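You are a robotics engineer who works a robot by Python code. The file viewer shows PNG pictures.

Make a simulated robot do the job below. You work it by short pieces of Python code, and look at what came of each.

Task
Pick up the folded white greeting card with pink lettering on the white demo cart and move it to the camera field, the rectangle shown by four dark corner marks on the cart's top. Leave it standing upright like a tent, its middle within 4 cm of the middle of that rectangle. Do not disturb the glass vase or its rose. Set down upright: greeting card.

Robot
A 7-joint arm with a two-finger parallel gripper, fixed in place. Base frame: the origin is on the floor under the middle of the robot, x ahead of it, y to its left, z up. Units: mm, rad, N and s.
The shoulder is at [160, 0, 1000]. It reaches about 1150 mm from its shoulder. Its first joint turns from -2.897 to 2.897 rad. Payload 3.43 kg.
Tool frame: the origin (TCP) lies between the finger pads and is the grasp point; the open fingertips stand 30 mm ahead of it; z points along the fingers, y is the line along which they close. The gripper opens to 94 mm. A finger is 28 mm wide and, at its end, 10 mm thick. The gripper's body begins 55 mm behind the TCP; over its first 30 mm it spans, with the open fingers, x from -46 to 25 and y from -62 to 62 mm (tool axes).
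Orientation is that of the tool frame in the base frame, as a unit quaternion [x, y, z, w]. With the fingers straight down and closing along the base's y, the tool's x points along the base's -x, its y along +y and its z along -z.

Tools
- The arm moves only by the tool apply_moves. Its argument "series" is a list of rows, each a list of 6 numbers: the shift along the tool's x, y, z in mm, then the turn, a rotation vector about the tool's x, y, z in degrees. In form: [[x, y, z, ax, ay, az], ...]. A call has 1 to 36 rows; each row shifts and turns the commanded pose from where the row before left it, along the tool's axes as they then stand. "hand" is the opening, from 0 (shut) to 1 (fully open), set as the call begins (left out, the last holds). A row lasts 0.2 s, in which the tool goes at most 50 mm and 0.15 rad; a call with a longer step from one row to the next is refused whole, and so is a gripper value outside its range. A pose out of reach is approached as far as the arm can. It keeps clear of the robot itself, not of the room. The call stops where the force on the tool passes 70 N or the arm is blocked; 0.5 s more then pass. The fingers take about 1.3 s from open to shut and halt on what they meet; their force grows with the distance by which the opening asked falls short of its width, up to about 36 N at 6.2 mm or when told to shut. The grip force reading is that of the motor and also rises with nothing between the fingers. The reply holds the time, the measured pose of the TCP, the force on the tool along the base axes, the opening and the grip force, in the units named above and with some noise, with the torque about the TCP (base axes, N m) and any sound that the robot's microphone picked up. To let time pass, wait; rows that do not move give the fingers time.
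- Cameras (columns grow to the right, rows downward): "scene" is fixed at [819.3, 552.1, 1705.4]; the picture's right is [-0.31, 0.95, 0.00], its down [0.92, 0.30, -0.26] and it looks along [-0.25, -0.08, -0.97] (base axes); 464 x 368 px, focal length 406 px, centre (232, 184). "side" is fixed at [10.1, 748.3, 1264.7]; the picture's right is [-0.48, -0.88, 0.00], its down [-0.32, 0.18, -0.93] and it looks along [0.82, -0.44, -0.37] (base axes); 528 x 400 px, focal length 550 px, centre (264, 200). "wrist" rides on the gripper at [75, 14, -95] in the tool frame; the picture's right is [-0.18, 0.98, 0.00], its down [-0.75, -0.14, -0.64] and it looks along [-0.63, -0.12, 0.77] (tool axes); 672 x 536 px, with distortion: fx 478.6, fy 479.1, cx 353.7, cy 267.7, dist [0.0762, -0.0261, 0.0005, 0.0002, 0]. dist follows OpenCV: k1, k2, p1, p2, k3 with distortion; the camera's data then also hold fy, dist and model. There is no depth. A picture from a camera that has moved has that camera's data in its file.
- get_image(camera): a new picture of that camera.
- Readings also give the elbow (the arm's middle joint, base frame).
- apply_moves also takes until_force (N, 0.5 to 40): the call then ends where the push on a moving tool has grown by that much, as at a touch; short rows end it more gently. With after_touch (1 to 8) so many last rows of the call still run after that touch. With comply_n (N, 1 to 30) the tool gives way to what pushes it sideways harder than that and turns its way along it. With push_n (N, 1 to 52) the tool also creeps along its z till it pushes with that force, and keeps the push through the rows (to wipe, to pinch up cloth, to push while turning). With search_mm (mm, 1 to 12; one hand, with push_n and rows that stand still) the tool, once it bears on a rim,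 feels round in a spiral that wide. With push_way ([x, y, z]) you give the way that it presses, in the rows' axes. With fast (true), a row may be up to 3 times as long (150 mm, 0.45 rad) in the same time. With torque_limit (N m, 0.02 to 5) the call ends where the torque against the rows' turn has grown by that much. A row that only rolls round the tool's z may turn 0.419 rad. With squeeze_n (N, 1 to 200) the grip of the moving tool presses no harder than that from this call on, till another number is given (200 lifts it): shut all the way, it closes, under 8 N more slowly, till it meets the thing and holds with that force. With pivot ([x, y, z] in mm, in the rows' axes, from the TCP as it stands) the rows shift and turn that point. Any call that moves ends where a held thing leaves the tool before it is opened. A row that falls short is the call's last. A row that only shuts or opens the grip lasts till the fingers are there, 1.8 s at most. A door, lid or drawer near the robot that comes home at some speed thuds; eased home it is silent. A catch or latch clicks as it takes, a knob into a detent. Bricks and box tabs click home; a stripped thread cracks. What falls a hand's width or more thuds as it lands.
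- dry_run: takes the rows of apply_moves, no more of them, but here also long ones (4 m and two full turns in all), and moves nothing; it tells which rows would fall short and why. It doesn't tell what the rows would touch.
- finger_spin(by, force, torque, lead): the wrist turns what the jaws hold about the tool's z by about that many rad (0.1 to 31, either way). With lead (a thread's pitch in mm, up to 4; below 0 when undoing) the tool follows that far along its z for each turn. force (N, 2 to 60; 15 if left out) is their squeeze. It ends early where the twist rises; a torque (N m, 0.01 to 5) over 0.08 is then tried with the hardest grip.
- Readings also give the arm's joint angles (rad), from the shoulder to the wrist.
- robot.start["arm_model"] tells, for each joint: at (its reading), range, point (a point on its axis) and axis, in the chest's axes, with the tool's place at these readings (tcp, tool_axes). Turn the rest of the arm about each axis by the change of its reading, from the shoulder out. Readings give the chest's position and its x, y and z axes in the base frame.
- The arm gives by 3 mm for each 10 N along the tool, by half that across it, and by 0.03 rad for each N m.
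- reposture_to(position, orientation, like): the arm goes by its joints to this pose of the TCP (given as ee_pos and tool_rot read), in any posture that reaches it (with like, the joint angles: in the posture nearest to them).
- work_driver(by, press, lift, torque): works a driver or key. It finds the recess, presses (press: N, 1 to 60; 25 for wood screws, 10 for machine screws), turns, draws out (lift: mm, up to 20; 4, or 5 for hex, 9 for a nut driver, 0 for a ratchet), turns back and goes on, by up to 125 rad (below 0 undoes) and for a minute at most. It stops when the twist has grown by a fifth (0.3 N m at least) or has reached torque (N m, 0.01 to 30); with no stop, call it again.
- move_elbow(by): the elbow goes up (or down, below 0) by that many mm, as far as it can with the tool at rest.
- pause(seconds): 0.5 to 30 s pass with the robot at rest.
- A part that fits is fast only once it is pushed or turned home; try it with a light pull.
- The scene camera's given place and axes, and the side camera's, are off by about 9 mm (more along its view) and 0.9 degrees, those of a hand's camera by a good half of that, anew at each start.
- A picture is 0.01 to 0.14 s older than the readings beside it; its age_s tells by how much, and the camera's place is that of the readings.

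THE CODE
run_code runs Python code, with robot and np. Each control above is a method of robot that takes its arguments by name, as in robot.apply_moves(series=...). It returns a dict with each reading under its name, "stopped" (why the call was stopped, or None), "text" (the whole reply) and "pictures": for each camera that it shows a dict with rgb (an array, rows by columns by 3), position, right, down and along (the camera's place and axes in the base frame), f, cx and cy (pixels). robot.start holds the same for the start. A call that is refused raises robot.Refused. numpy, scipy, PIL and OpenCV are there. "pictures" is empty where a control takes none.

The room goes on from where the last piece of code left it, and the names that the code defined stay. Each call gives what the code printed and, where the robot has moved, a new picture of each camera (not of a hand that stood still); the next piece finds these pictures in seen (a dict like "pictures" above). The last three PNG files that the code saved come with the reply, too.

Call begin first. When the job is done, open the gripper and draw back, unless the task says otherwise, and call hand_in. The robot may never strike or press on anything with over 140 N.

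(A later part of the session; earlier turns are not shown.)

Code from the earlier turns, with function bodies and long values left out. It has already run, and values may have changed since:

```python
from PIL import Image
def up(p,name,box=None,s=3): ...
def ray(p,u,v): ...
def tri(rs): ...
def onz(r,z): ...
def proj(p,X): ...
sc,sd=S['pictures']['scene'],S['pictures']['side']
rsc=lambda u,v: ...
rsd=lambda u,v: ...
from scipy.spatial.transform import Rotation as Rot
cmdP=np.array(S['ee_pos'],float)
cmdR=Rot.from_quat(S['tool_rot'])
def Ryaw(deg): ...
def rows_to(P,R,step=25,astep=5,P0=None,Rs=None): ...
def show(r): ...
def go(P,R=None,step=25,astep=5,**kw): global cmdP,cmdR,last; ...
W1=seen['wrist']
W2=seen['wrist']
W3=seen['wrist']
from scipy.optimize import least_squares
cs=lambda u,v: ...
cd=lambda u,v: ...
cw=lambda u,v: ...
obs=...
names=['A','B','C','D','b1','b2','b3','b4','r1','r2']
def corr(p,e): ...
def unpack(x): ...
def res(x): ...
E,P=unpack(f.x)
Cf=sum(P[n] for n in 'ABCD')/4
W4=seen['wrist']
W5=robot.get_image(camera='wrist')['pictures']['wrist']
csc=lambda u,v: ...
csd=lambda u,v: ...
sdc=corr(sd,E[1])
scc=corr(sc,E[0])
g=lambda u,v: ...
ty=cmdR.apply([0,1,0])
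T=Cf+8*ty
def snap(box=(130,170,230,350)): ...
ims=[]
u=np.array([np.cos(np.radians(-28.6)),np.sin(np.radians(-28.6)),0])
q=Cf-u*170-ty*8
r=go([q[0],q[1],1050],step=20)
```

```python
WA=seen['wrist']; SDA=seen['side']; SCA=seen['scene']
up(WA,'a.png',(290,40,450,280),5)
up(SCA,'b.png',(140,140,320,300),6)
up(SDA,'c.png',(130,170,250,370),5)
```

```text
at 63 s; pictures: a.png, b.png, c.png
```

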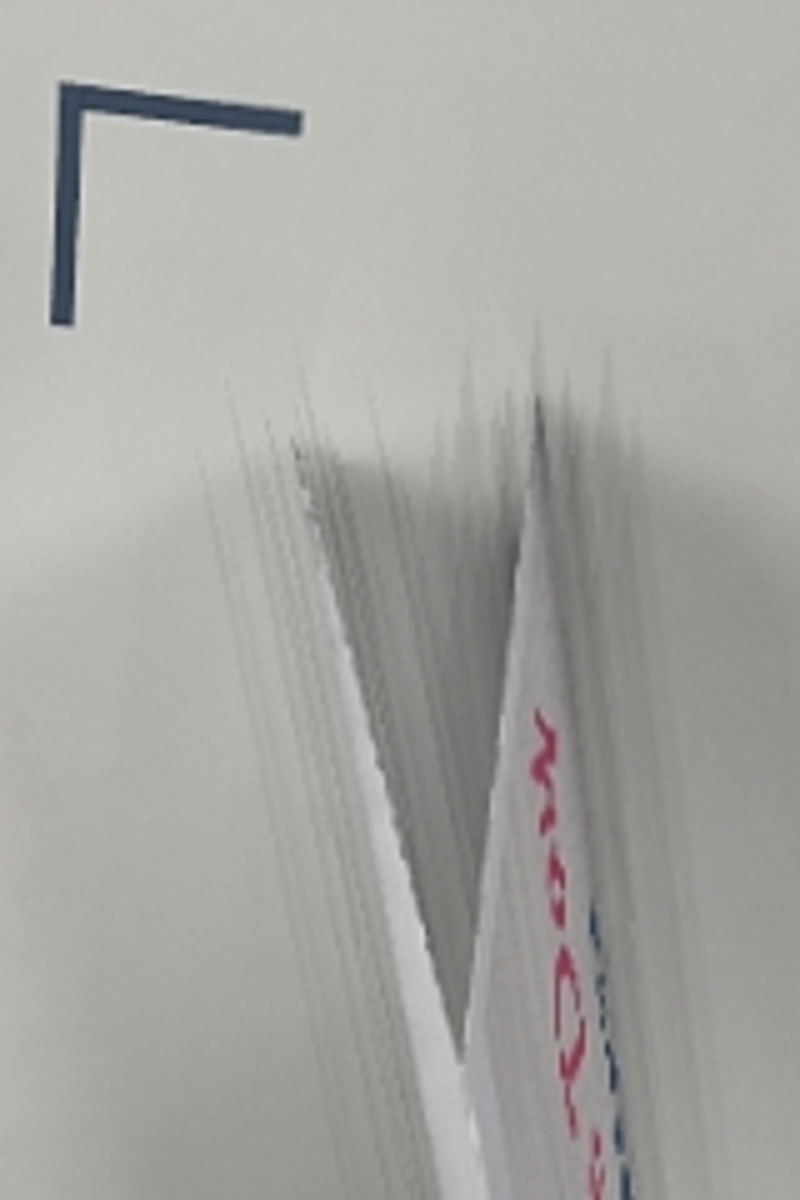

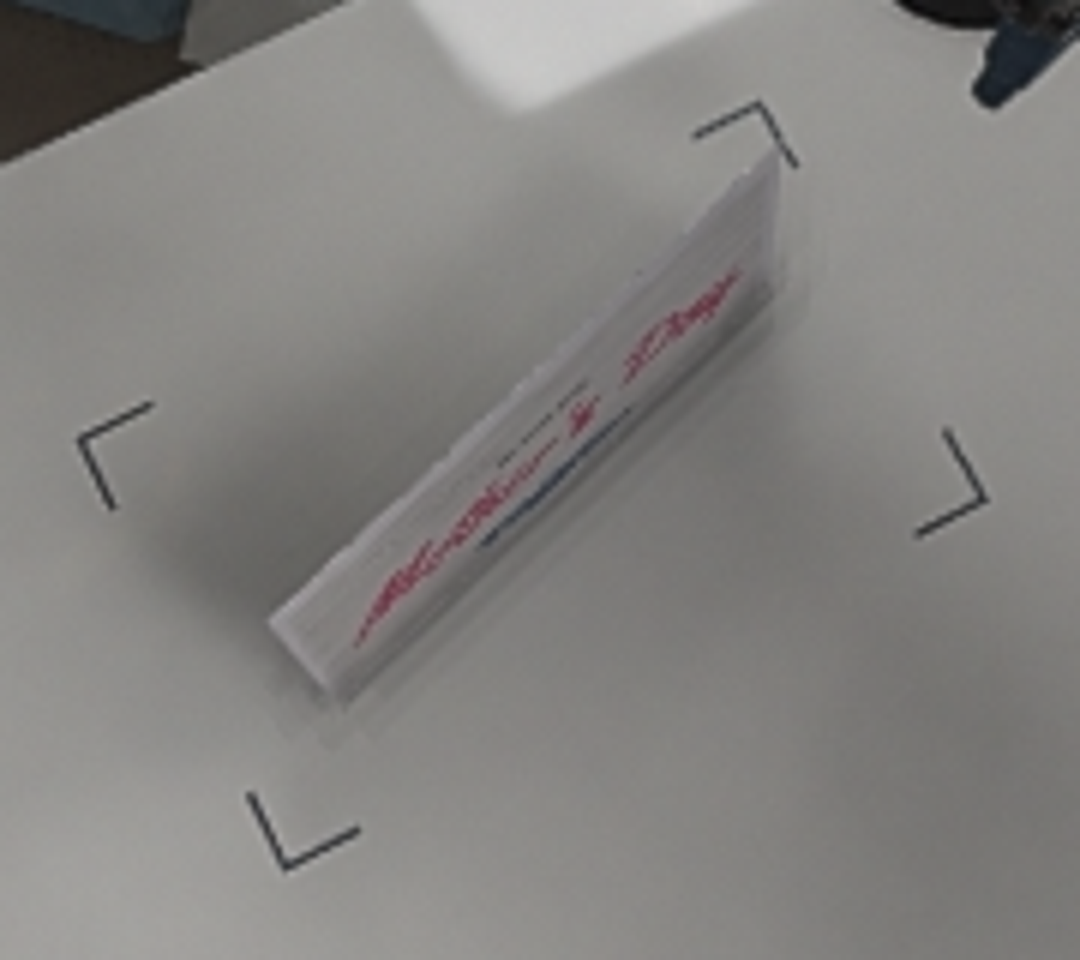

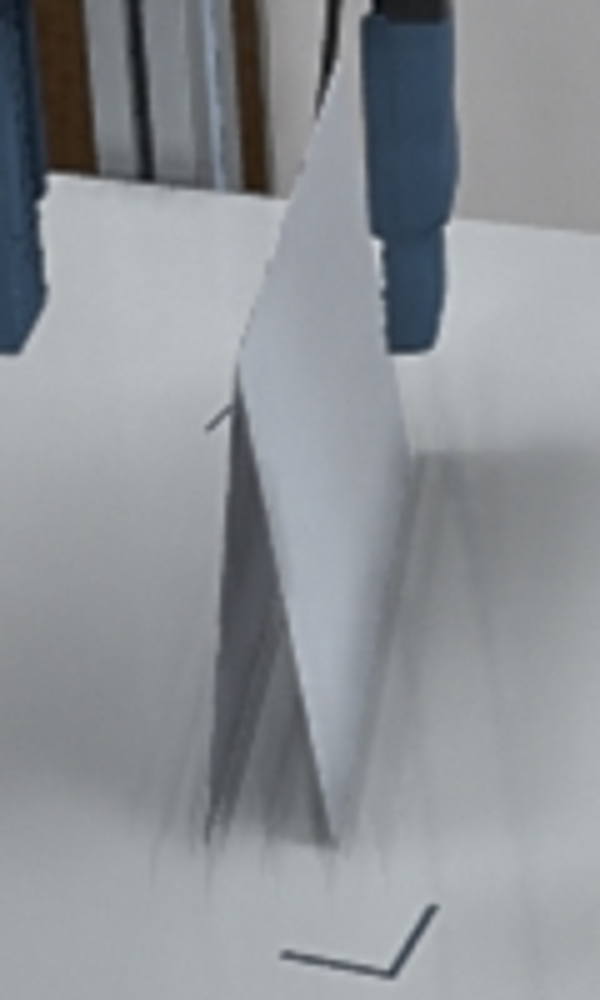

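```python
wc=corr(WA,E[2])
gw=lambda a,b:ray(wc,290+a/5-.5,40+b/5-.5); gs=lambda a,b:ray(scc,140+a/6-.5,140+b/6-.5); gd=lambda a,b:ray(sdc,130+a/5-.5,170+b/5-.5)
print('B',onz(gw(71,96),837.5),P['B'])
ra,e=tri([gw(463,1072),gs(779,148),gd(238,360)]); print('ra',ra,e)
rb=onz(gs(268,622),ra[2]); print('rb',rb)
f1=onz(gw(295,440),837.5); f2=onz(gw(538,393),837.5); print(f1,f2,np.linalg.norm(f1-f2),(f1+f2)/2)
print(onz(gd(336,848),837.5),onz(gd(208,845),837.5))
mid=(ra+rb)/2; d=rb-ra; print(mid,mid-Cf,np.degrees(np.arctan2(d[1],d[0])),np.linalg.norm(d))
hd=np.degrees(np.arctan2(d[1],d[0])); u=d/np.linalg.norm(d)
def Rt(phi): return Ryaw(hd)*Rot.from_euler('y',-phi,degrees=True)
print(Rt(30).as_matrix().round(2)*10)
```

```text
B [517.5 547.9 837.5] [519.3 549.  837.5]
ra [579.3 557.2 977.6] [2.4, 1.8, 1.2]
rb [767.1 454.8 977.6]
[568.8 541.4 837.5] [584.3 570.8 837.5] 33.227305038429144 [576.5 556.1 837.5]
[574.1 541.3 837.5] [591.3 569.9 837.5]
[673.2 506.  977.6] [ -3.7  -3.6 140.1] -28.584592851845727 213.94307935013498
[[-7.6  4.8  4.4]
 [ 4.1  8.8 -2.4]
 [-5.   0.  -8.7]]
at 63 s; pictures: none, as the robot has not moved
```

```python
v=np.array([-u[1],u[0],0]); En=np.array([578.5,556.5,0])
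def at(a,l,z): return En+u*a+v*l+np.array([0,0,z])
R35=Rt(35)
rows=rows_to(at(-85,0,1020),R35); print(robot.dry_run(series=rows+rows_to(at(-20,0,872),R35,P0=at(-85,0,1020),Rs=R35))['text'])
r=go(at(-85,0,1020),R35,astep=4,hand=0.0)
r=go(at(-75,0,905),step=12,until_force=6)
```

```text
every row is in reach
{'stopped': None, 'clock': 65.5, 'ee_pos': [501.7, 597.1, 1020.8], 'tool_rot': [0.236, 0.924, -0.073, 0.293], 'force': [0.1, 0.0, 0.1], 'torque': [-0.02, -0.01, 0.01], 'gripper_width': 47.0, 'grasp_force': 0.0, 'elbow': [236.1, 296.5, 1395.7], 'joint angles': [-1.353, 0.572, -0.188, 1.587, -0.564, 1.136, 1.97]}
{'stopped': None, 'clock': 70.9, 'ee_pos': [511.3, 592.5, 905.9], 'tool_rot': [0.236, 0.924, -0.075, 0.291], 'force': [0.2, 0.7, -0.4], 'torque': [-0.01, 0.0, -0.01], 'gripper_width': 0.0, 'grasp_force': 8.8, 'elbow': [244.7, 340.6, 1355.2], 'joint angles': [-1.351, 0.702, -0.206, 1.66, -0.59, 0.96, 2.073]}
at 71 s; pictures: scene, wrist, side
```

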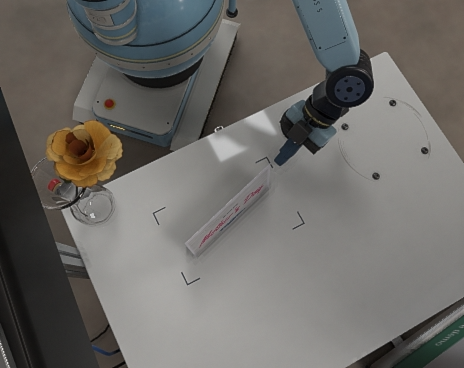

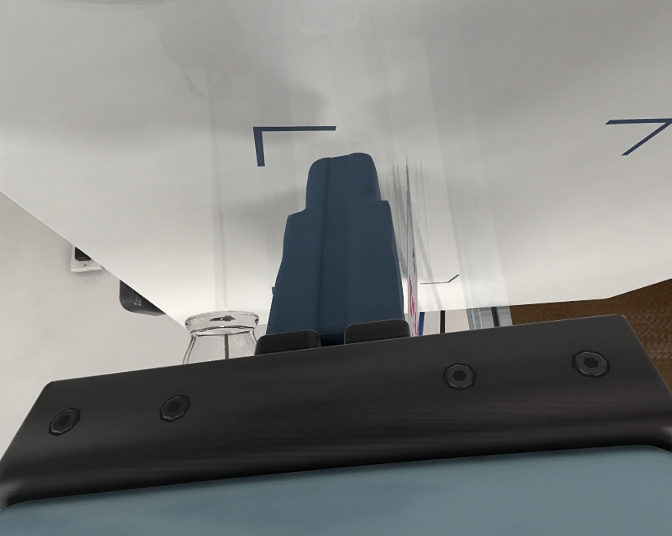

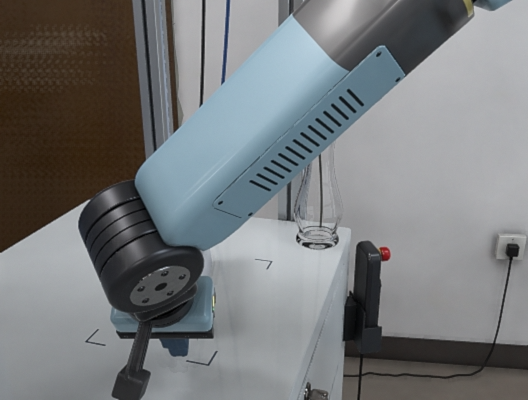

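```python
r=robot.apply_moves(series=[[0]*6]*3,hand=0.7); show(r)
WB=robot.get_image(camera='wrist')['pictures']['wrist']; eeB=np.array(r['ee_pos'])
up(WB,'a.png',(230,100,470,360),4)
up(sc,'b.png',(265,90,340,160),8)
```

```text
{'stopped': None, 'clock': 72.4, 'ee_pos': [512.0, 592.5, 905.9], 'tool_rot': [0.236, 0.924, -0.076, 0.291], 'force': [-1.0, -0.5, -0.2], 'torque': [-0.02, -0.02, 0.0], 'gripper_width': 65.5, 'grasp_force': 0.0, 'elbow': [244.7, 340.6, 1355.2], 'joint angles': [-1.349, 0.7, -0.206, 1.66, -0.588, 0.96, 2.07]}
at 72 s; pictures: scene, wrist, side, a.png, b.png
```

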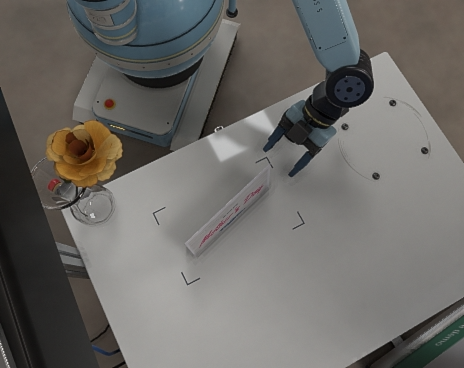

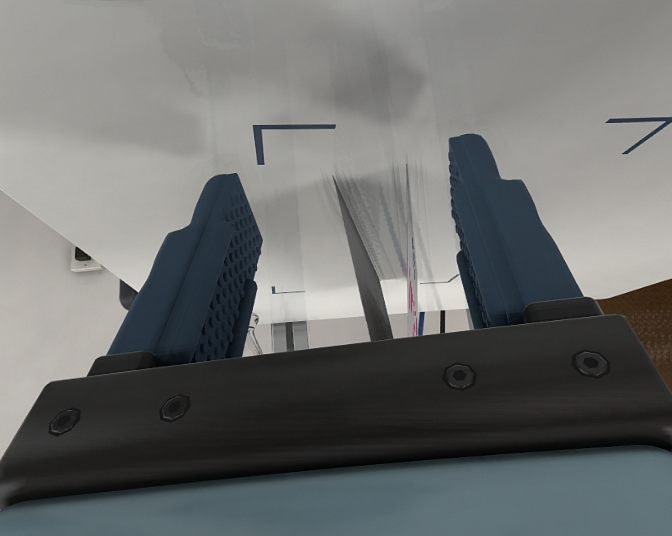

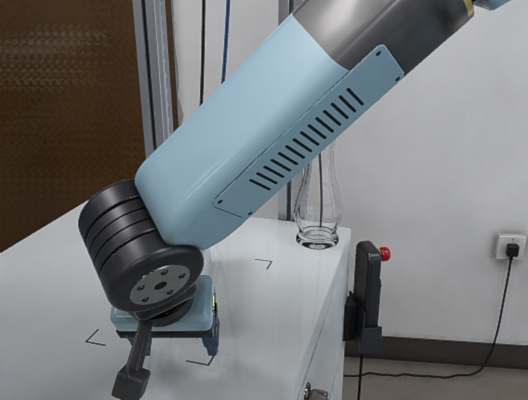

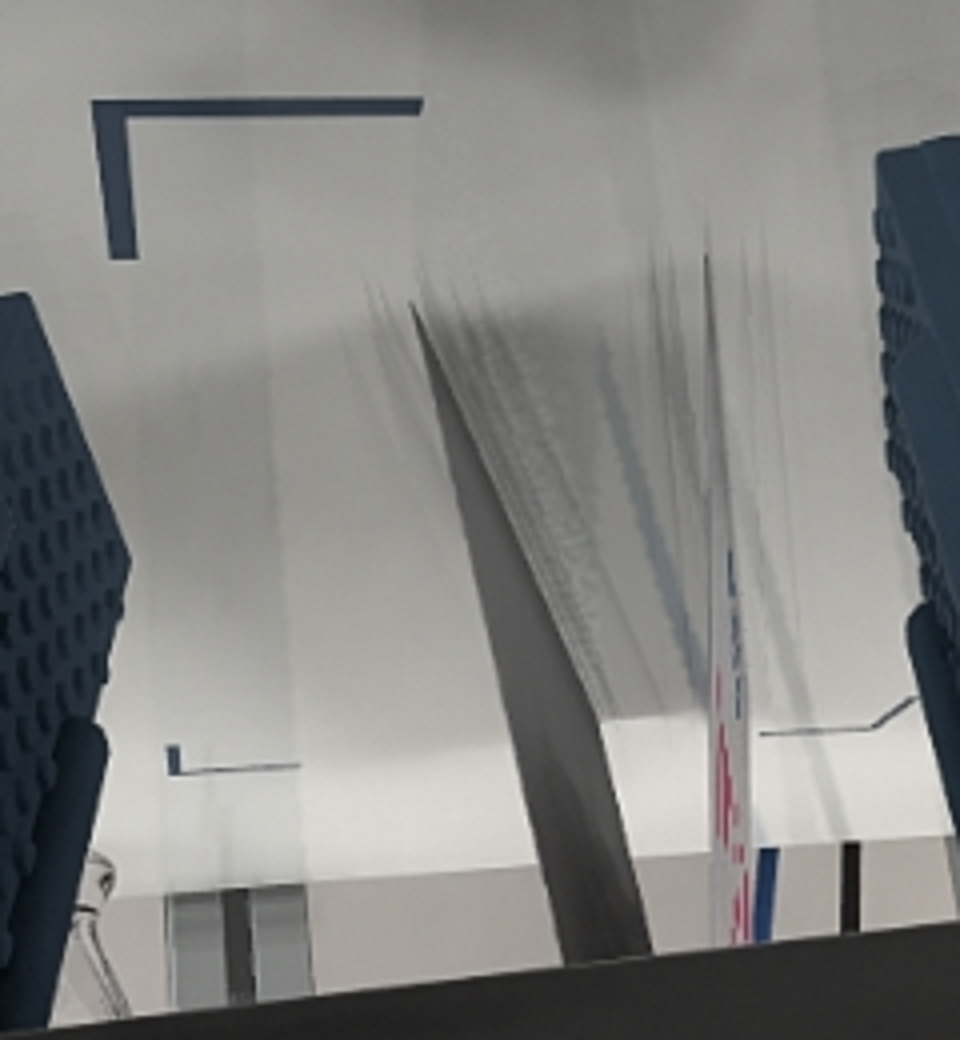

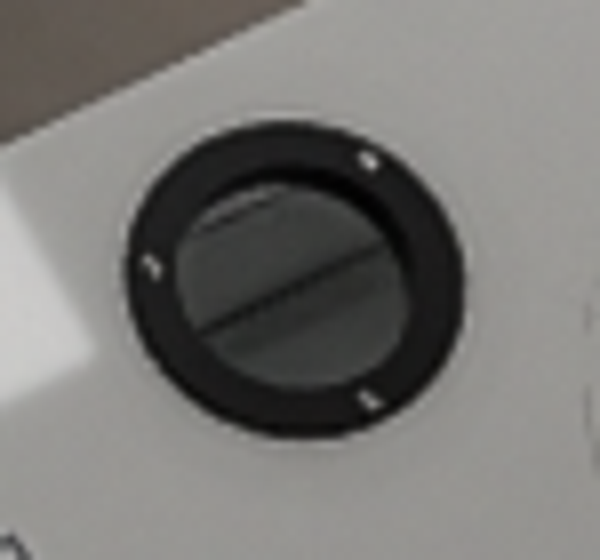

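```python
for e in (E[2],np.zeros(6)):
    wa=corr(WA,e); wb=corr(WB,e)
    ga=lambda a,b:ray(wa,290+a/5-.5,40+b/5-.5); gb=lambda a,b:ray(wb,230+a/4-.5,100+b/4-.5)
    for n,a,b in [('B',(60,83),(92,99)),('f1',(295,440),(411,300)),('f2',(538,393),(706,253))]:
        X,er=tri([ga(*a),gb(*b)]); print(n,X,er,'along/lat',np.array([(X-En)@u,(X-En)@v]))
    X=onz(gb(600,724),837.5); print('far f1',(X-En)@u,(X-En)@v)
print('ee',(eeB-En)@u,(eeB-En)@v)
# where is the fingers' middle plane in the picture?
Rm=Rot.from_quat(r['tool_rot'])
for e in (E[2],np.zeros(6)):
    wb=corr(WB,e)
    print([proj(wb,eeB+Rm.apply(p)) for p in ([14,0,30],[14,-32.7,30],[14,32.7,30],[-14,-32.7,30],[-14,32.7,30])])
```

```text
B [514.4 552.4 850.1] [1.4, 1.4] along/lat [-54.3 -34.3]
f1 [565.3 545.7 849.3] [1.0, 1.0] along/lat [ -6.4 -15.8]
f2 [579.8 574.1 849.9] [1.0, 1.0] along/lat [-7.2 16.1]
far f1 255.2289783472597 -19.423561030287086
B [512.2 555.3 849.7] [1.7, 1.7] along/lat [-57.7 -32.7]
f1 [562.8 548.4 848. ] [1.1, 1.1] along/lat [ -9.9 -14.6]
f2 [577.2 576.4 848.7] [0.8, 0.8] along/lat [-10.7  16.9]
far f1 232.0801537534355 -16.74633031841898
ee -75.61883268865672 -0.20528712804662863
[array([345.7, 147.9]), array([236.7, 166.2]), array([461.3, 127.4]), array([265.6, 241. ]), array([464.4, 210.9])]
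[array([344.6, 155.5]), array([235., 174.]), array([460.7, 135. ]), array([264.2, 248.7]), array([464.2, 218.4])]
at 72 s; pictures: none, as the robot has not moved
```

```python
pa=lambda a,b:(290+a/5-.5,40+b/5-.5); pb=lambda a,b:(230+a/4-.5,100+b/4-.5)
obs2=obs+[('B',2,WA,pa(71,96)),('C',2,WA,(568,87.5)),('B',2,WB,pb(110,108)),('A',2,WB,pb(175,772)),('D',2,WB,pb(872,728)),
 ('f1',2,WA,pa(295,440)),('f2',2,WA,pa(538,393)),('f1',2,WB,pb(411,300)),('f2',2,WB,pb(706,253)),('f3',2,WB,pb(600,724)),
 ('f1',1,sd,(130+336/5-.5,170+848/5-.5)),('f2',1,sd,(130+208/5-.5,170+845/5-.5)),('f3',1,sd,(130+412/5-.5,170+455/5-.5)),
 ('q1',2,WA,pa(463,1072)),('q1',0,sc,(140+779/6-.5,140+148/6-.5)),('q1',1,sd,(130+238/5-.5,170+360/5-.5)),
 ('A',2,W4,(15.5,133)),('A',2,W5,(71,90))]
nm=names+['f1','f2','f3','q1']; WS=[W1,W2,W3,W4,W5,WA,WB]
def unpack2(x):
    E=x[:18].reshape(3,6); zt,zr,zq=x[18:21]; XY=x[21:21+2*len(nm)].reshape(-1,2); N=x[21+2*len(nm):].reshape(-1,6)
    return E,{n:np.array([*XY[i],zr if n[0]=='r' else zq if n[0]=='q' else zt]) for i,n in enumerate(nm)},N
def res2(x):
    E,P,N=unpack2(x); o=[]
    for n,c,p,uv in obs2:
        e=E[c]+(N[[w is p for w in WS].index(True)] if c==2 else 0)
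        o+=list((proj(corr(p,e),P[n])-uv)/(0.6 if c<2 else 0.8)/(2 if n[0] in 'bf' else 1))
    for c in range(3):
        k=1 if c<2 else .55
        o+=list(E[c,:3]/(6*k))+list(E[c,3:]/(0.01*k))
    o+=list((N[:,:3]/1.0).ravel())+list((N[:,3:]/0.002).ravel())
    return np.array(o)
x0=np.r_[np.zeros(18),838,975,978,np.array([P[n][:2] for n in names]).ravel(),568,541,584,570,760,440,579,557,np.zeros(6*len(WS))]
f=least_squares(res2,x0,x_scale='jac'); E2,P2,N2=unpack2(f.x)
np.set_printoptions(precision=3,suppress=True); print(E2); print(N2); print(f.cost,len(f.fun)-len(x0))
np.set_printoptions(precision=1,suppress=True)
for i,o in enumerate(obs2):
    if np.abs(f.fun[2*i:2*i+2]).max()>1.5: print(o[0],o[1],f.fun[2*i:2*i+2])
for n in nm: print(n,P2[n],np.array([(P2[n]-En)@u,(P2[n]-En)@v]))
print(np.sqrt(np.diag(np.linalg.inv(f.jac.T@f.jac)))[18:21])
```

```text
[[-0.945 -1.307  2.365 -0.008  0.02   0.008]
 [-1.667 -0.667 -0.261  0.007 -0.001  0.001]
 [-0.643  2.262 -9.074 -0.012  0.004 -0.006]]
[[-0.205  0.598  0.224 -0.001 -0.001  0.001]
 [-0.178 -0.09  -0.026 -0.     0.    -0.   ]
 [-0.081 -0.86   0.19   0.001 -0.     0.   ]
 [-0.296  0.162 -0.159 -0.    -0.    -0.   ]
 [-0.339  0.248 -0.108 -0.    -0.001 -0.   ]
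 [ 1.404  1.111 -0.155 -0.001  0.002 -0.   ]
 [-0.365 -0.96  -0.799  0.     0.001 -0.   ]]
24.42144290419324 65
f2 1 [-0.4  1.6]
A [712.7 354.9 847.2] [ 214.3 -112.8]
B [516.9 551.3 847.2] [-51.6 -34.1]
C [634.8 669.6 847.2] [ -4.7 126.3]
D [829.9 474.  847.2] [260.2  47.9]
b1 [655.6 562.6 847.2] [64.8 42.2]
b2 [857.3 487.7 847.2] [277.7  73. ]
b3 [678.6 626.9 847.2] [ 54.2 109.7]
b4 [880.7 552.  847.2] [267.5 140.6]
r1 [666.5 595.4 983.1] [58.7 76.3]
r2 [867.7 521.6 983.1] [270.6 107.7]
f1 [567.9 544.9 847.2] [ -3.8 -15.2]
f2 [583.6 574.3 847.2] [-4.  18.1]
f3 [761.6 440.  847.2] [216.5 -14.7]
q1 [576.6 559.5 985.3] [-3.1  1.7]
[2.  2.1 2.1]
at 72 s; pictures: none, as the robot has not moved
```

```python
wb=corr(WB,E2[2]+N2[-1])
print([proj(wb,eeB+Rm.apply(p)) for p in ([14,0,30],[14,-32.7,30],[14,32.7,30],[-14,-32.7,30],[-14,32.7,30])])
r=robot.apply_moves(series=[[0]*6]*3,hand=0.0,squeeze_n=10); show(r)
r=go(at(-50,1.5,892),step=8,until_force=4)
r=go(at(-50,1.5,872),step=1.0,until_force=2)
ee=np.array(r['ee_pos']); zt=ee[2]
print((ee-En)@u,(ee-En)@v,ee[2])
r=go(at(-50,1.5,zt+4),R35,step=2)
ee=np.array(r['ee_pos']); print((ee-En)@u,(ee-En)@v,ee[2])
```

```text
[array([347.1, 153.1]), array([244.1, 169.6]), array([455.6, 134.8]), array([270.2, 240.2]), array([458.6, 212.8])]
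{'stopped': None, 'clock': 77.4, 'ee_pos': [511.0, 591.6, 905.1], 'tool_rot': [0.237, 0.924, -0.076, 0.29], 'force': [0.5, -0.1, 0.6], 'torque': [-0.01, 0.01, 0.03], 'gripper_width': 0.0, 'grasp_force': 0.0, 'elbow': [244.7, 340.6, 1355.2], 'joint angles': [-1.351, 0.702, -0.208, 1.662, -0.588, 0.958, 2.072]}
{'stopped': None, 'clock': 79.0, 'ee_pos': [533.7, 583.9, 892.5], 'tool_rot': [0.236, 0.924, -0.076, 0.291], 'force': [-0.2, 0.2, 1.0], 'torque': [-0.05, -0.03, -0.02], 'gripper_width': 0.0, 'grasp_force': 0.0, 'elbow': [259.1, 346.4, 1346.8], 'joint angles': [-1.321, 0.719, -0.218, 1.665, -0.597, 0.922, 2.058]}
clock: 82.2
ee_pos: [533.9, 581.7, 883.3]
tool_rot: [0.236, 0.924, -0.076, 0.291]
force: [-0.3, -1.6, 2.3]
torque: [-0.03, 0.02, -0.02]
gripper_width: 0.0
grasp_force: 0.1
joint angles: [-1.325, 0.731, -0.22, 1.67, -0.6, 0.906, 2.068]
elbow: [255.5, 350.1, 1342.5]
joints allow a turn about the tool's z of: [2.269, -5.411]
chest position: [160.8, -0.7, 998.4]
chest axes: [[1.0, 0.0, -0.0004], [0.0, 1.0, 0.0], [0.0004, 0.0, 1.0]]
stopped in row 13: the force on the tool changed by as much as was asked; the commanded pose now lies on the row's line, as far along as the tool got
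{'stopped': "stopped in row 13: the force on the tool changed by as much as was asked; the commanded pose now lies on the row's line, as far along as the tool got", 'clock': 82.2, 'ee_pos': [533.9, 581.7, 883.3], 'tool_rot': [0.236, 0.924, -0.076, 0.291], 'force': [-0.3, -1.6, 2.3], 'torque': [-0.03, 0.02, -0.02], 'gripper_width': 0.0, 'grasp_force': 0.1, 'elbow': [255.5, 350.1, 1342.5], 'joint angles': [-1.325, 0.731, -0.22, 1.67, -0.6, 0.906, 2.068]}
-51.22086513230892 0.7892877154910108 883.3
{'stopped': None, 'clock': 83.0, 'ee_pos': [534.0, 582.9, 887.7], 'tool_rot': [0.236, 0.924, -0.076, 0.291], 'force': [-0.9, 0.3, 0.0], 'torque': [0.0, 0.0, 0.0], 'gripper_width': 0.0, 'grasp_force': 0.0, 'elbow': [259.2, 349.0, 1345.2], 'joint angles': [-1.323, 0.726, -0.22, 1.665, -0.597, 0.915, 2.063]}
-51.707200861115666 1.8908672899593517 887.7
at 83 s; pictures: scene, wrist, side
```

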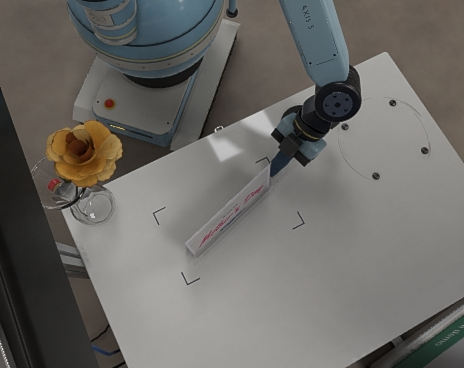

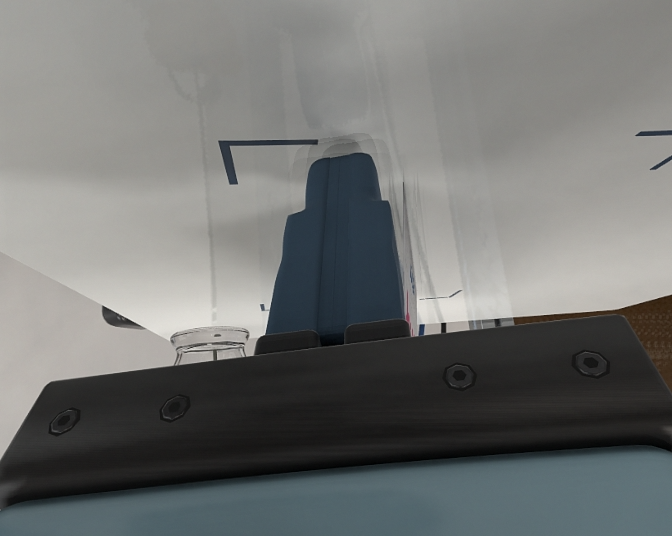

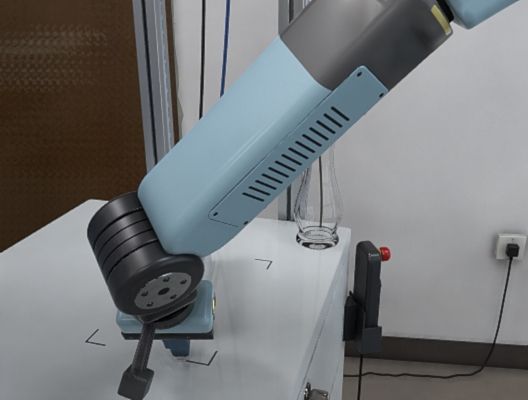

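```python
SCB=seen['scene']
r=go(at(-25,1.8,886.5),step=2.5,until_force=4)
ee=np.array(r['ee_pos']); print((ee-En)@u,(ee-En)@v,ee[2])
p=robot.get_image(camera='scene')['pictures']['scene']
Image.fromarray(np.hstack([q['rgb'][135:275,170:310] for q in (SCB,p)])).resize((1680,840),Image.BICUBIC).save('a.png')
```

```text
{'stopped': None, 'clock': 85.5, 'ee_pos': [556.0, 570.7, 887.1], 'tool_rot': [0.237, 0.924, -0.076, 0.29], 'force': [0.8, 0.1, 0.9], 'torque': [-0.03, 0.05, -0.05], 'gripper_width': 0.0, 'grasp_force': 0.1, 'elbow': [268.4, 348.6, 1345.6], 'joint angles': [-1.293, 0.728, -0.229, 1.672, -0.606, 0.888, 2.039]}
-26.551584093409822 1.7039313749643026 887.1
at 86 s; pictures: scene, wrist, side, a.png
```

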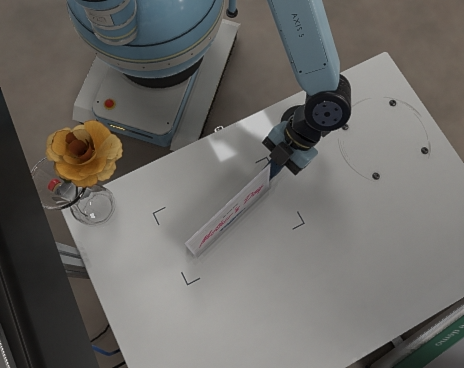

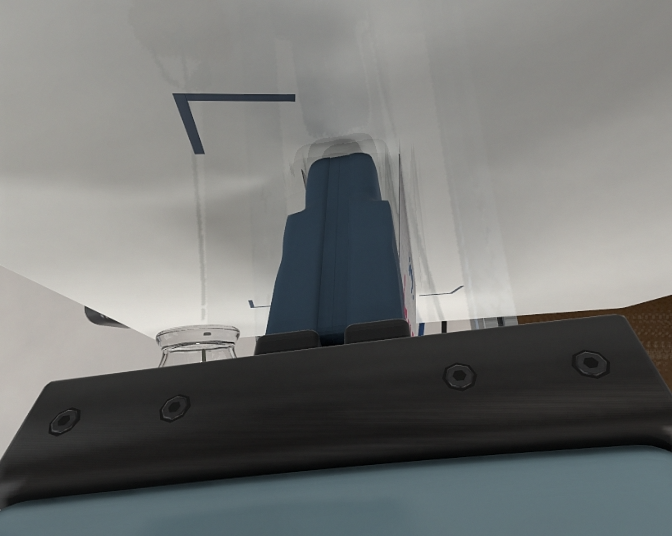

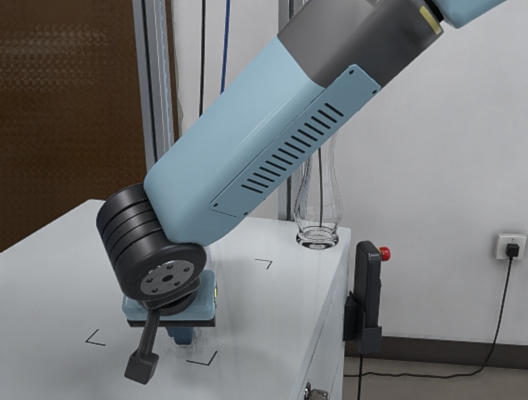

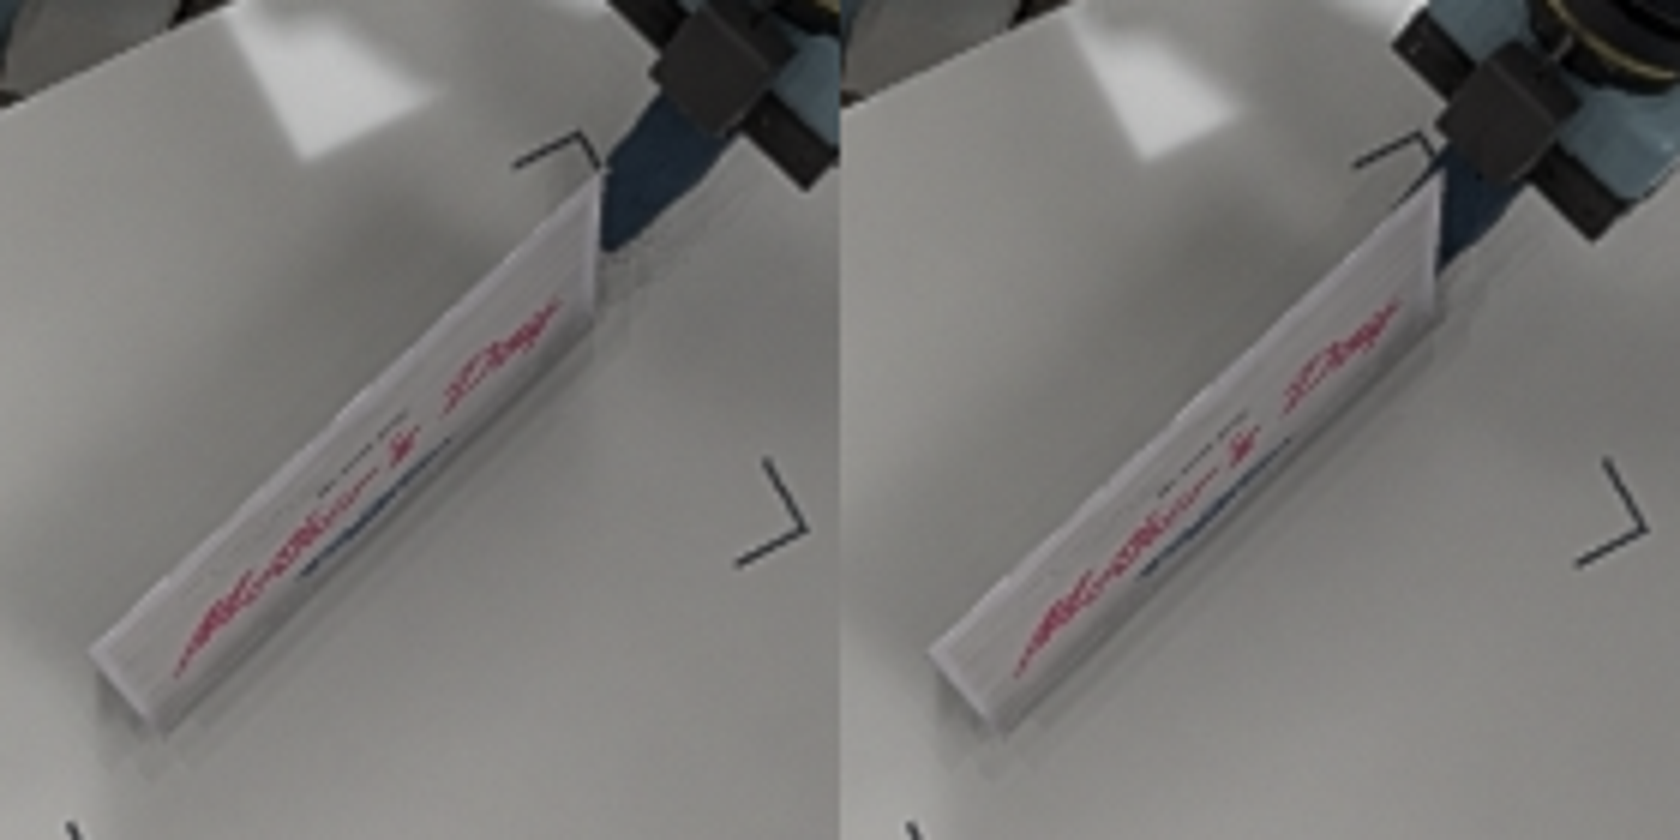

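```python
ims=[];ims2=[]
for w in (8,14,20):
    r=robot.apply_moves(series=[[0]*6]*2,hand=w/94); show(r)
    ims.append(robot.get_image(camera='scene')['pictures']['scene']['rgb'][145:275,170:300])
    ims2.append(robot.get_image(camera='wrist')['pictures']['wrist']['rgb'][100:360,220:480])
Image.fromarray(np.hstack(ims)).resize((1560,520),Image.BICUBIC).save('a.png')
Image.fromarray(np.hstack(ims2)).resize((1560,520),Image.BICUBIC).save('b.png')
```

```text
{'stopped': None, 'clock': 86.3, 'ee_pos': [556.8, 570.4, 886.0], 'tool_rot': [0.235, 0.924, -0.074, 0.291], 'force': [0.3, 0.5, 0.4], 'torque': [0.0, -0.02, 0.02], 'gripper_width': 7.9, 'grasp_force': 0.0, 'elbow': [270.6, 346.8, 1344.9], 'joint angles': [-1.297, 0.726, -0.232, 1.677, -0.611, 0.88, 2.044]}
{'stopped': None, 'clock': 87.3, 'ee_pos': [557.2, 570.5, 886.2], 'tool_rot': [0.235, 0.924, -0.074, 0.291], 'force': [-0.2, 0.2, -0.1], 'torque': [-0.01, -0.02, -0.02], 'gripper_width': 13.7, 'grasp_force': 0.0, 'elbow': [270.6, 346.8, 1344.9], 'joint angles': [-1.295, 0.726, -0.232, 1.676, -0.611, 0.881, 2.042]}
{'stopped': None, 'clock': 88.1, 'ee_pos': [557.0, 570.2, 885.6], 'tool_rot': [0.235, 0.924, -0.074, 0.291], 'force': [0.5, 0.2, 0.4], 'torque': [-0.01, 0.02, -0.01], 'gripper_width': 20.0, 'grasp_force': 0.1, 'elbow': [270.6, 346.8, 1344.9], 'joint angles': [-1.295, 0.726, -0.232, 1.677, -0.611, 0.88, 2.042]}
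at 88 s; pictures: scene, wrist, side, a.png, b.png
```

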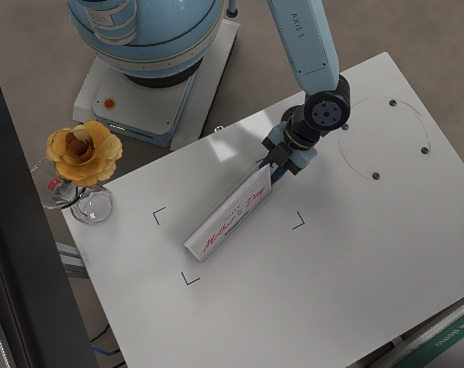

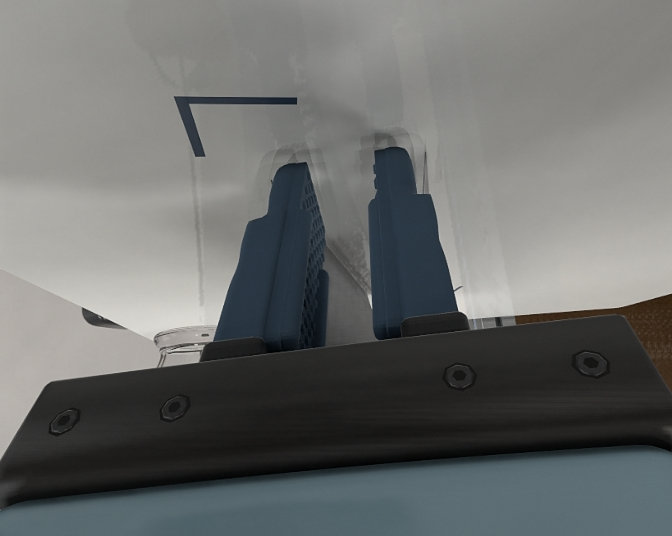

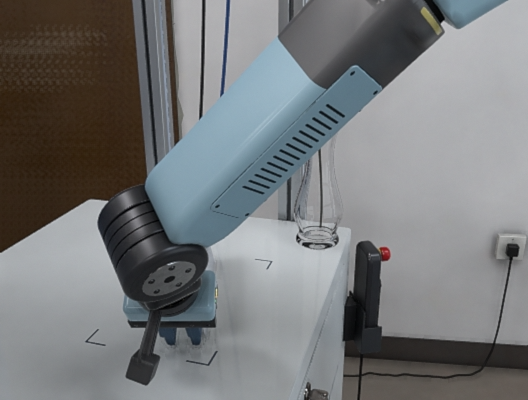

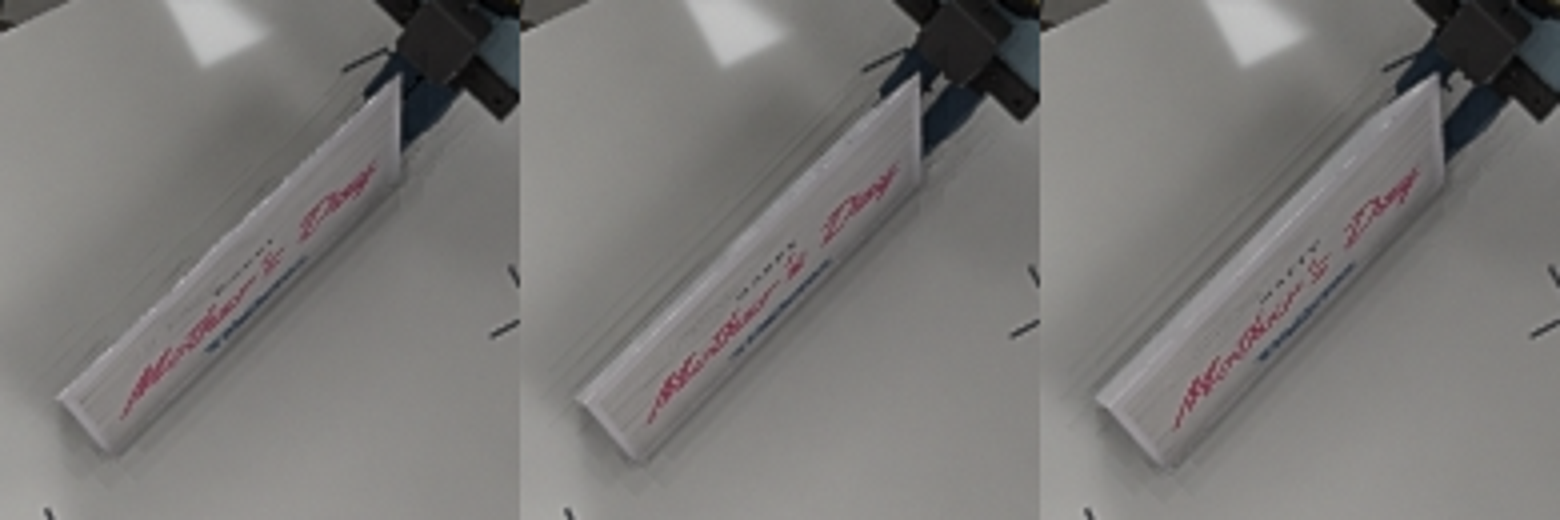

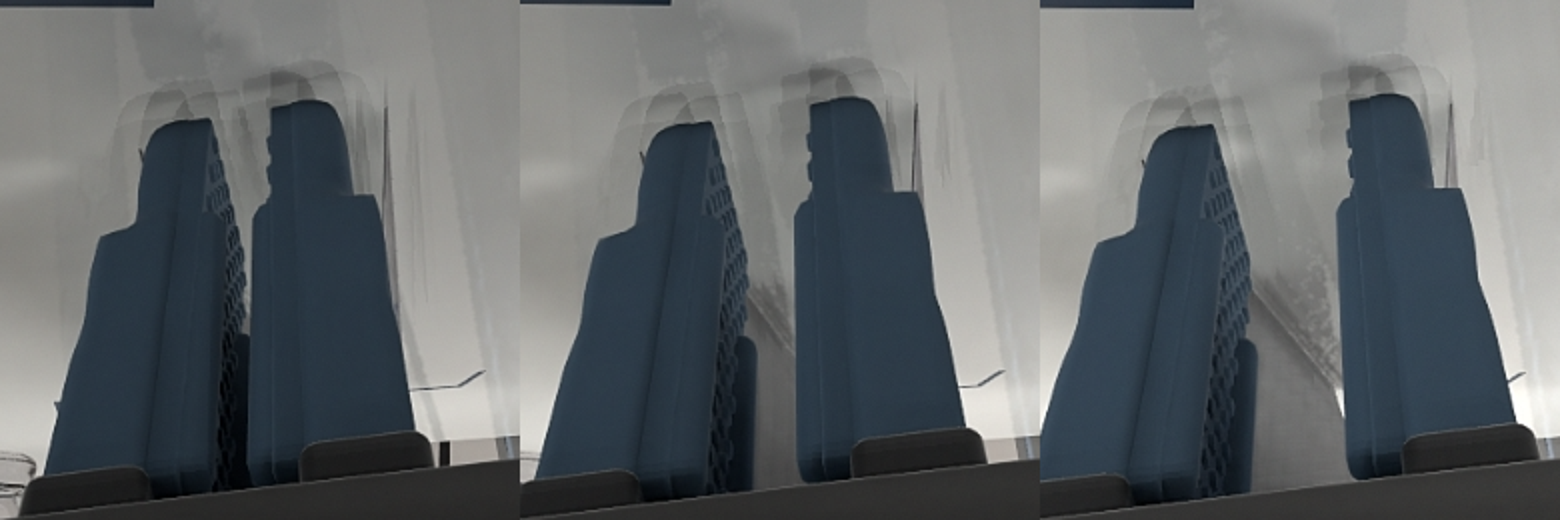

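```python
ims=[];ims2=[]
for w in (26,32,38,26):
    r=robot.apply_moves(series=[[0]*6]*2,hand=w/94); show(r)
    ims.append(robot.get_image(camera='scene')['pictures']['scene']['rgb'][145:275,170:300])
    ims2.append(robot.get_image(camera='wrist')['pictures']['wrist']['rgb'][100:360,220:480])
Image.fromarray(np.hstack(ims)).resize((1560,390),Image.BICUBIC).save('a.png')
Image.fromarray(np.hstack(ims2)).resize((1560,390),Image.BICUBIC).save('b.png')
```

```text
{'stopped': None, 'clock': 88.9, 'ee_pos': [556.9, 571.2, 885.5], 'tool_rot': [0.235, 0.924, -0.075, 0.291], 'force': [0.5, -0.3, -0.9], 'torque': [-0.01, 0.04, 0.02], 'gripper_width': 25.8, 'grasp_force': 0.0, 'elbow': [270.6, 346.8, 1344.9], 'joint angles': [-1.295, 0.726, -0.23, 1.676, -0.609, 0.881, 2.04]}
{'stopped': None, 'clock': 89.7, 'ee_pos': [557.6, 570.7, 886.2], 'tool_rot': [0.235, 0.924, -0.075, 0.291], 'force': [-0.7, 0.1, 0.3], 'torque': [0.01, 0.0, 0.0], 'gripper_width': 32.1, 'grasp_force': 0.1, 'elbow': [267.3, 344.0, 1345.3], 'joint angles': [-1.295, 0.726, -0.23, 1.677, -0.609, 0.881, 2.04]}
{'stopped': None, 'clock': 90.5, 'ee_pos': [558.0, 570.8, 886.4], 'tool_rot': [0.235, 0.925, -0.074, 0.291], 'force': [0.6, -0.3, -0.6], 'torque': [0.0, 0.03, 0.01], 'gripper_width': 37.8, 'grasp_force': 0.1, 'elbow': [267.3, 344.0, 1345.3], 'joint angles': [-1.293, 0.726, -0.23, 1.676, -0.609, 0.881, 2.04]}
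{'stopped': None, 'clock': 91.9, 'ee_pos': [557.8, 570.3, 886.5], 'tool_rot': [0.235, 0.924, -0.073, 0.292], 'force': [0.6, -0.1, -0.2], 'torque': [-0.03, 0.01, -0.03], 'gripper_width': 26.3, 'grasp_force': 0.0, 'elbow': [267.6, 345.4, 1347.5], 'joint angles': [-1.297, 0.724, -0.234, 1.679, -0.611, 0.878, 2.044]}
at 92 s; pictures: scene, wrist, side, a.png, b.png
```

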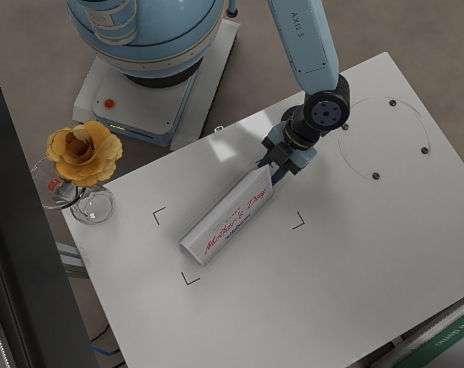

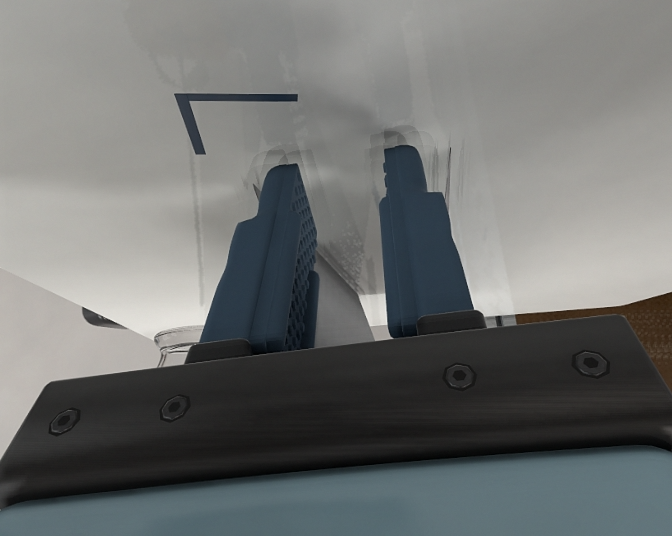

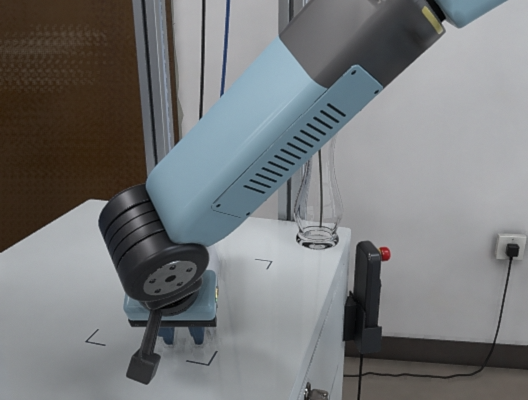

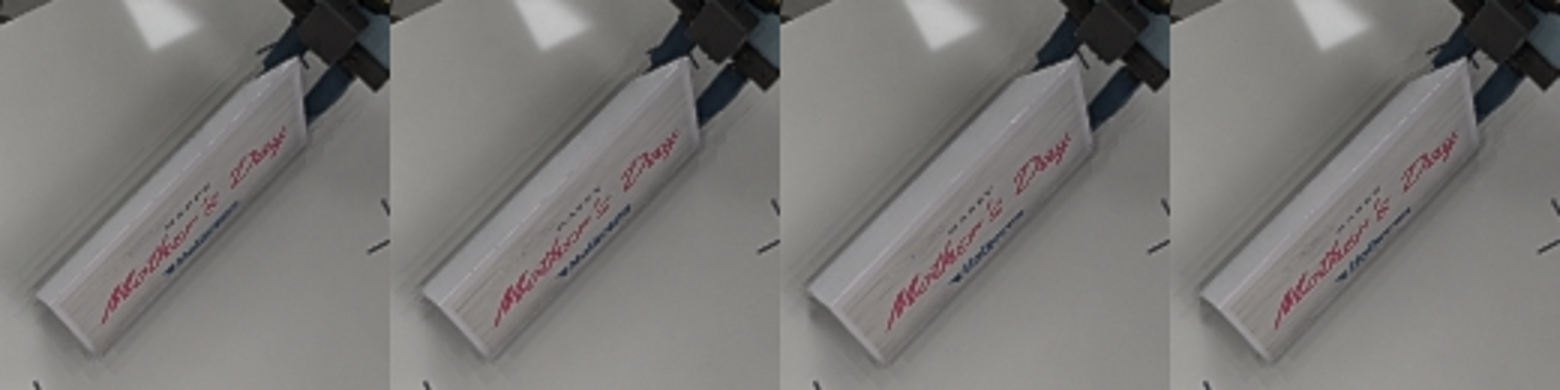

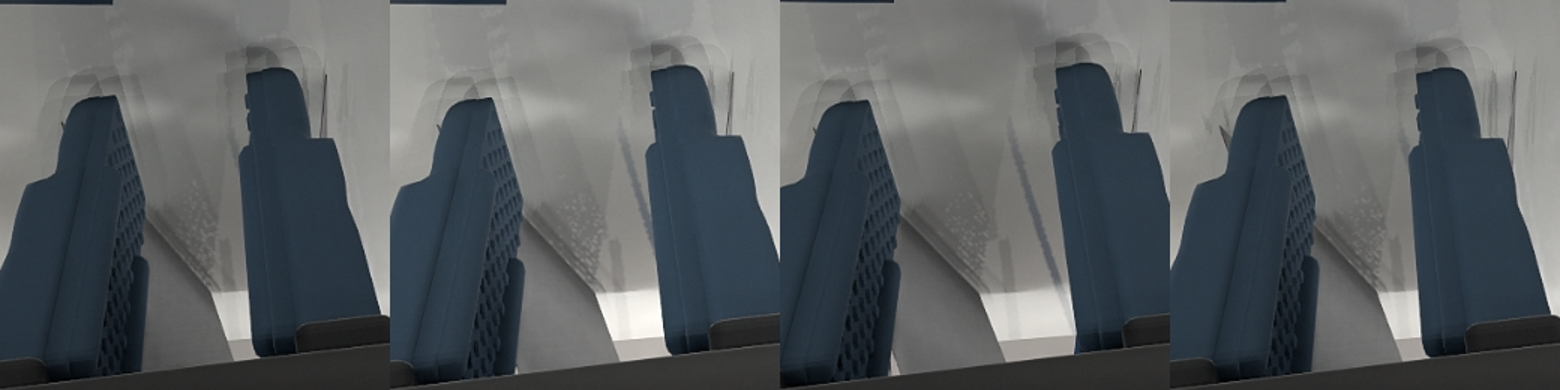

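```python
r=robot.apply_moves(series=[[0]*6]*3,hand=0.04); show(r)
r=go(at(-75,1.8,896),step=5)
r=go(at(-110,1.8,1080),step=20)
r=go(at(-130,1.8,1110),Ryaw(hd),astep=4,hand=1.0,squeeze_n=200)
r=robot.pause(seconds=5); show(r)
```

```text
{'stopped': None, 'clock': 94.3, 'ee_pos': [558.0, 570.9, 886.4], 'tool_rot': [0.235, 0.925, -0.073, 0.29], 'force': [-0.8, 1.1, 0.0], 'torque': [0.01, 0.02, 0.01], 'gripper_width': 3.7, 'grasp_force': 0.1, 'elbow': [266.3, 345.3, 1344.8], 'joint angles': [-1.295, 0.726, -0.23, 1.676, -0.607, 0.881, 2.039]}
{'stopped': None, 'clock': 96.9, 'ee_pos': [511.7, 595.5, 895.5], 'tool_rot': [0.235, 0.925, -0.073, 0.29], 'force': [-0.1, 0.4, 0.7], 'torque': [0.01, 0.0, 0.05], 'gripper_width': 3.7, 'grasp_force': 0.0, 'elbow': [247.2, 351.1, 1347.8], 'joint angles': [-1.356, 0.717, -0.216, 1.66, -0.586, 0.939, 2.075]}
{'stopped': None, 'clock': 99.4, 'ee_pos': [479.9, 610.1, 1080.4], 'tool_rot': [0.235, 0.925, -0.072, 0.29], 'force': [0.6, 0.7, -0.3], 'torque': [0.01, 0.02, -0.02], 'gripper_width': 3.7, 'grasp_force': 0.0, 'elbow': [219.1, 283.3, 1410.2], 'joint angles': [-1.389, 0.529, -0.194, 1.513, -0.534, 1.248, 1.923]}
{'stopped': None, 'clock': 101.6, 'ee_pos': [464.9, 619.6, 1110.1], 'tool_rot': [0.247, 0.969, 0.001, 0.002], 'force': [-0.2, 0.1, -2.1], 'torque': [0.02, -0.03, 0.02], 'gripper_width': 93.8, 'grasp_force': 0.1, 'elbow': [271.3, 234.1, 1427.3], 'joint angles': [-1.119, 0.459, -0.005, 1.463, -0.002, 1.216, 1.611]}
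{'stopped': None, 'clock': 106.6, 'ee_pos': [465.1, 619.4, 1109.9], 'tool_rot': [0.247, 0.969, 0.001, 0.002], 'force': [0.1, -0.8, -0.7], 'torque': [0.0, 0.0, -0.03], 'gripper_width': 93.8, 'grasp_force': 0.1, 'elbow': [271.3, 234.1, 1427.3], 'joint angles': [-1.119, 0.459, -0.005, 1.463, -0.002, 1.216, 1.611]}
at 107 s; pictures: scene, wrist, side
```

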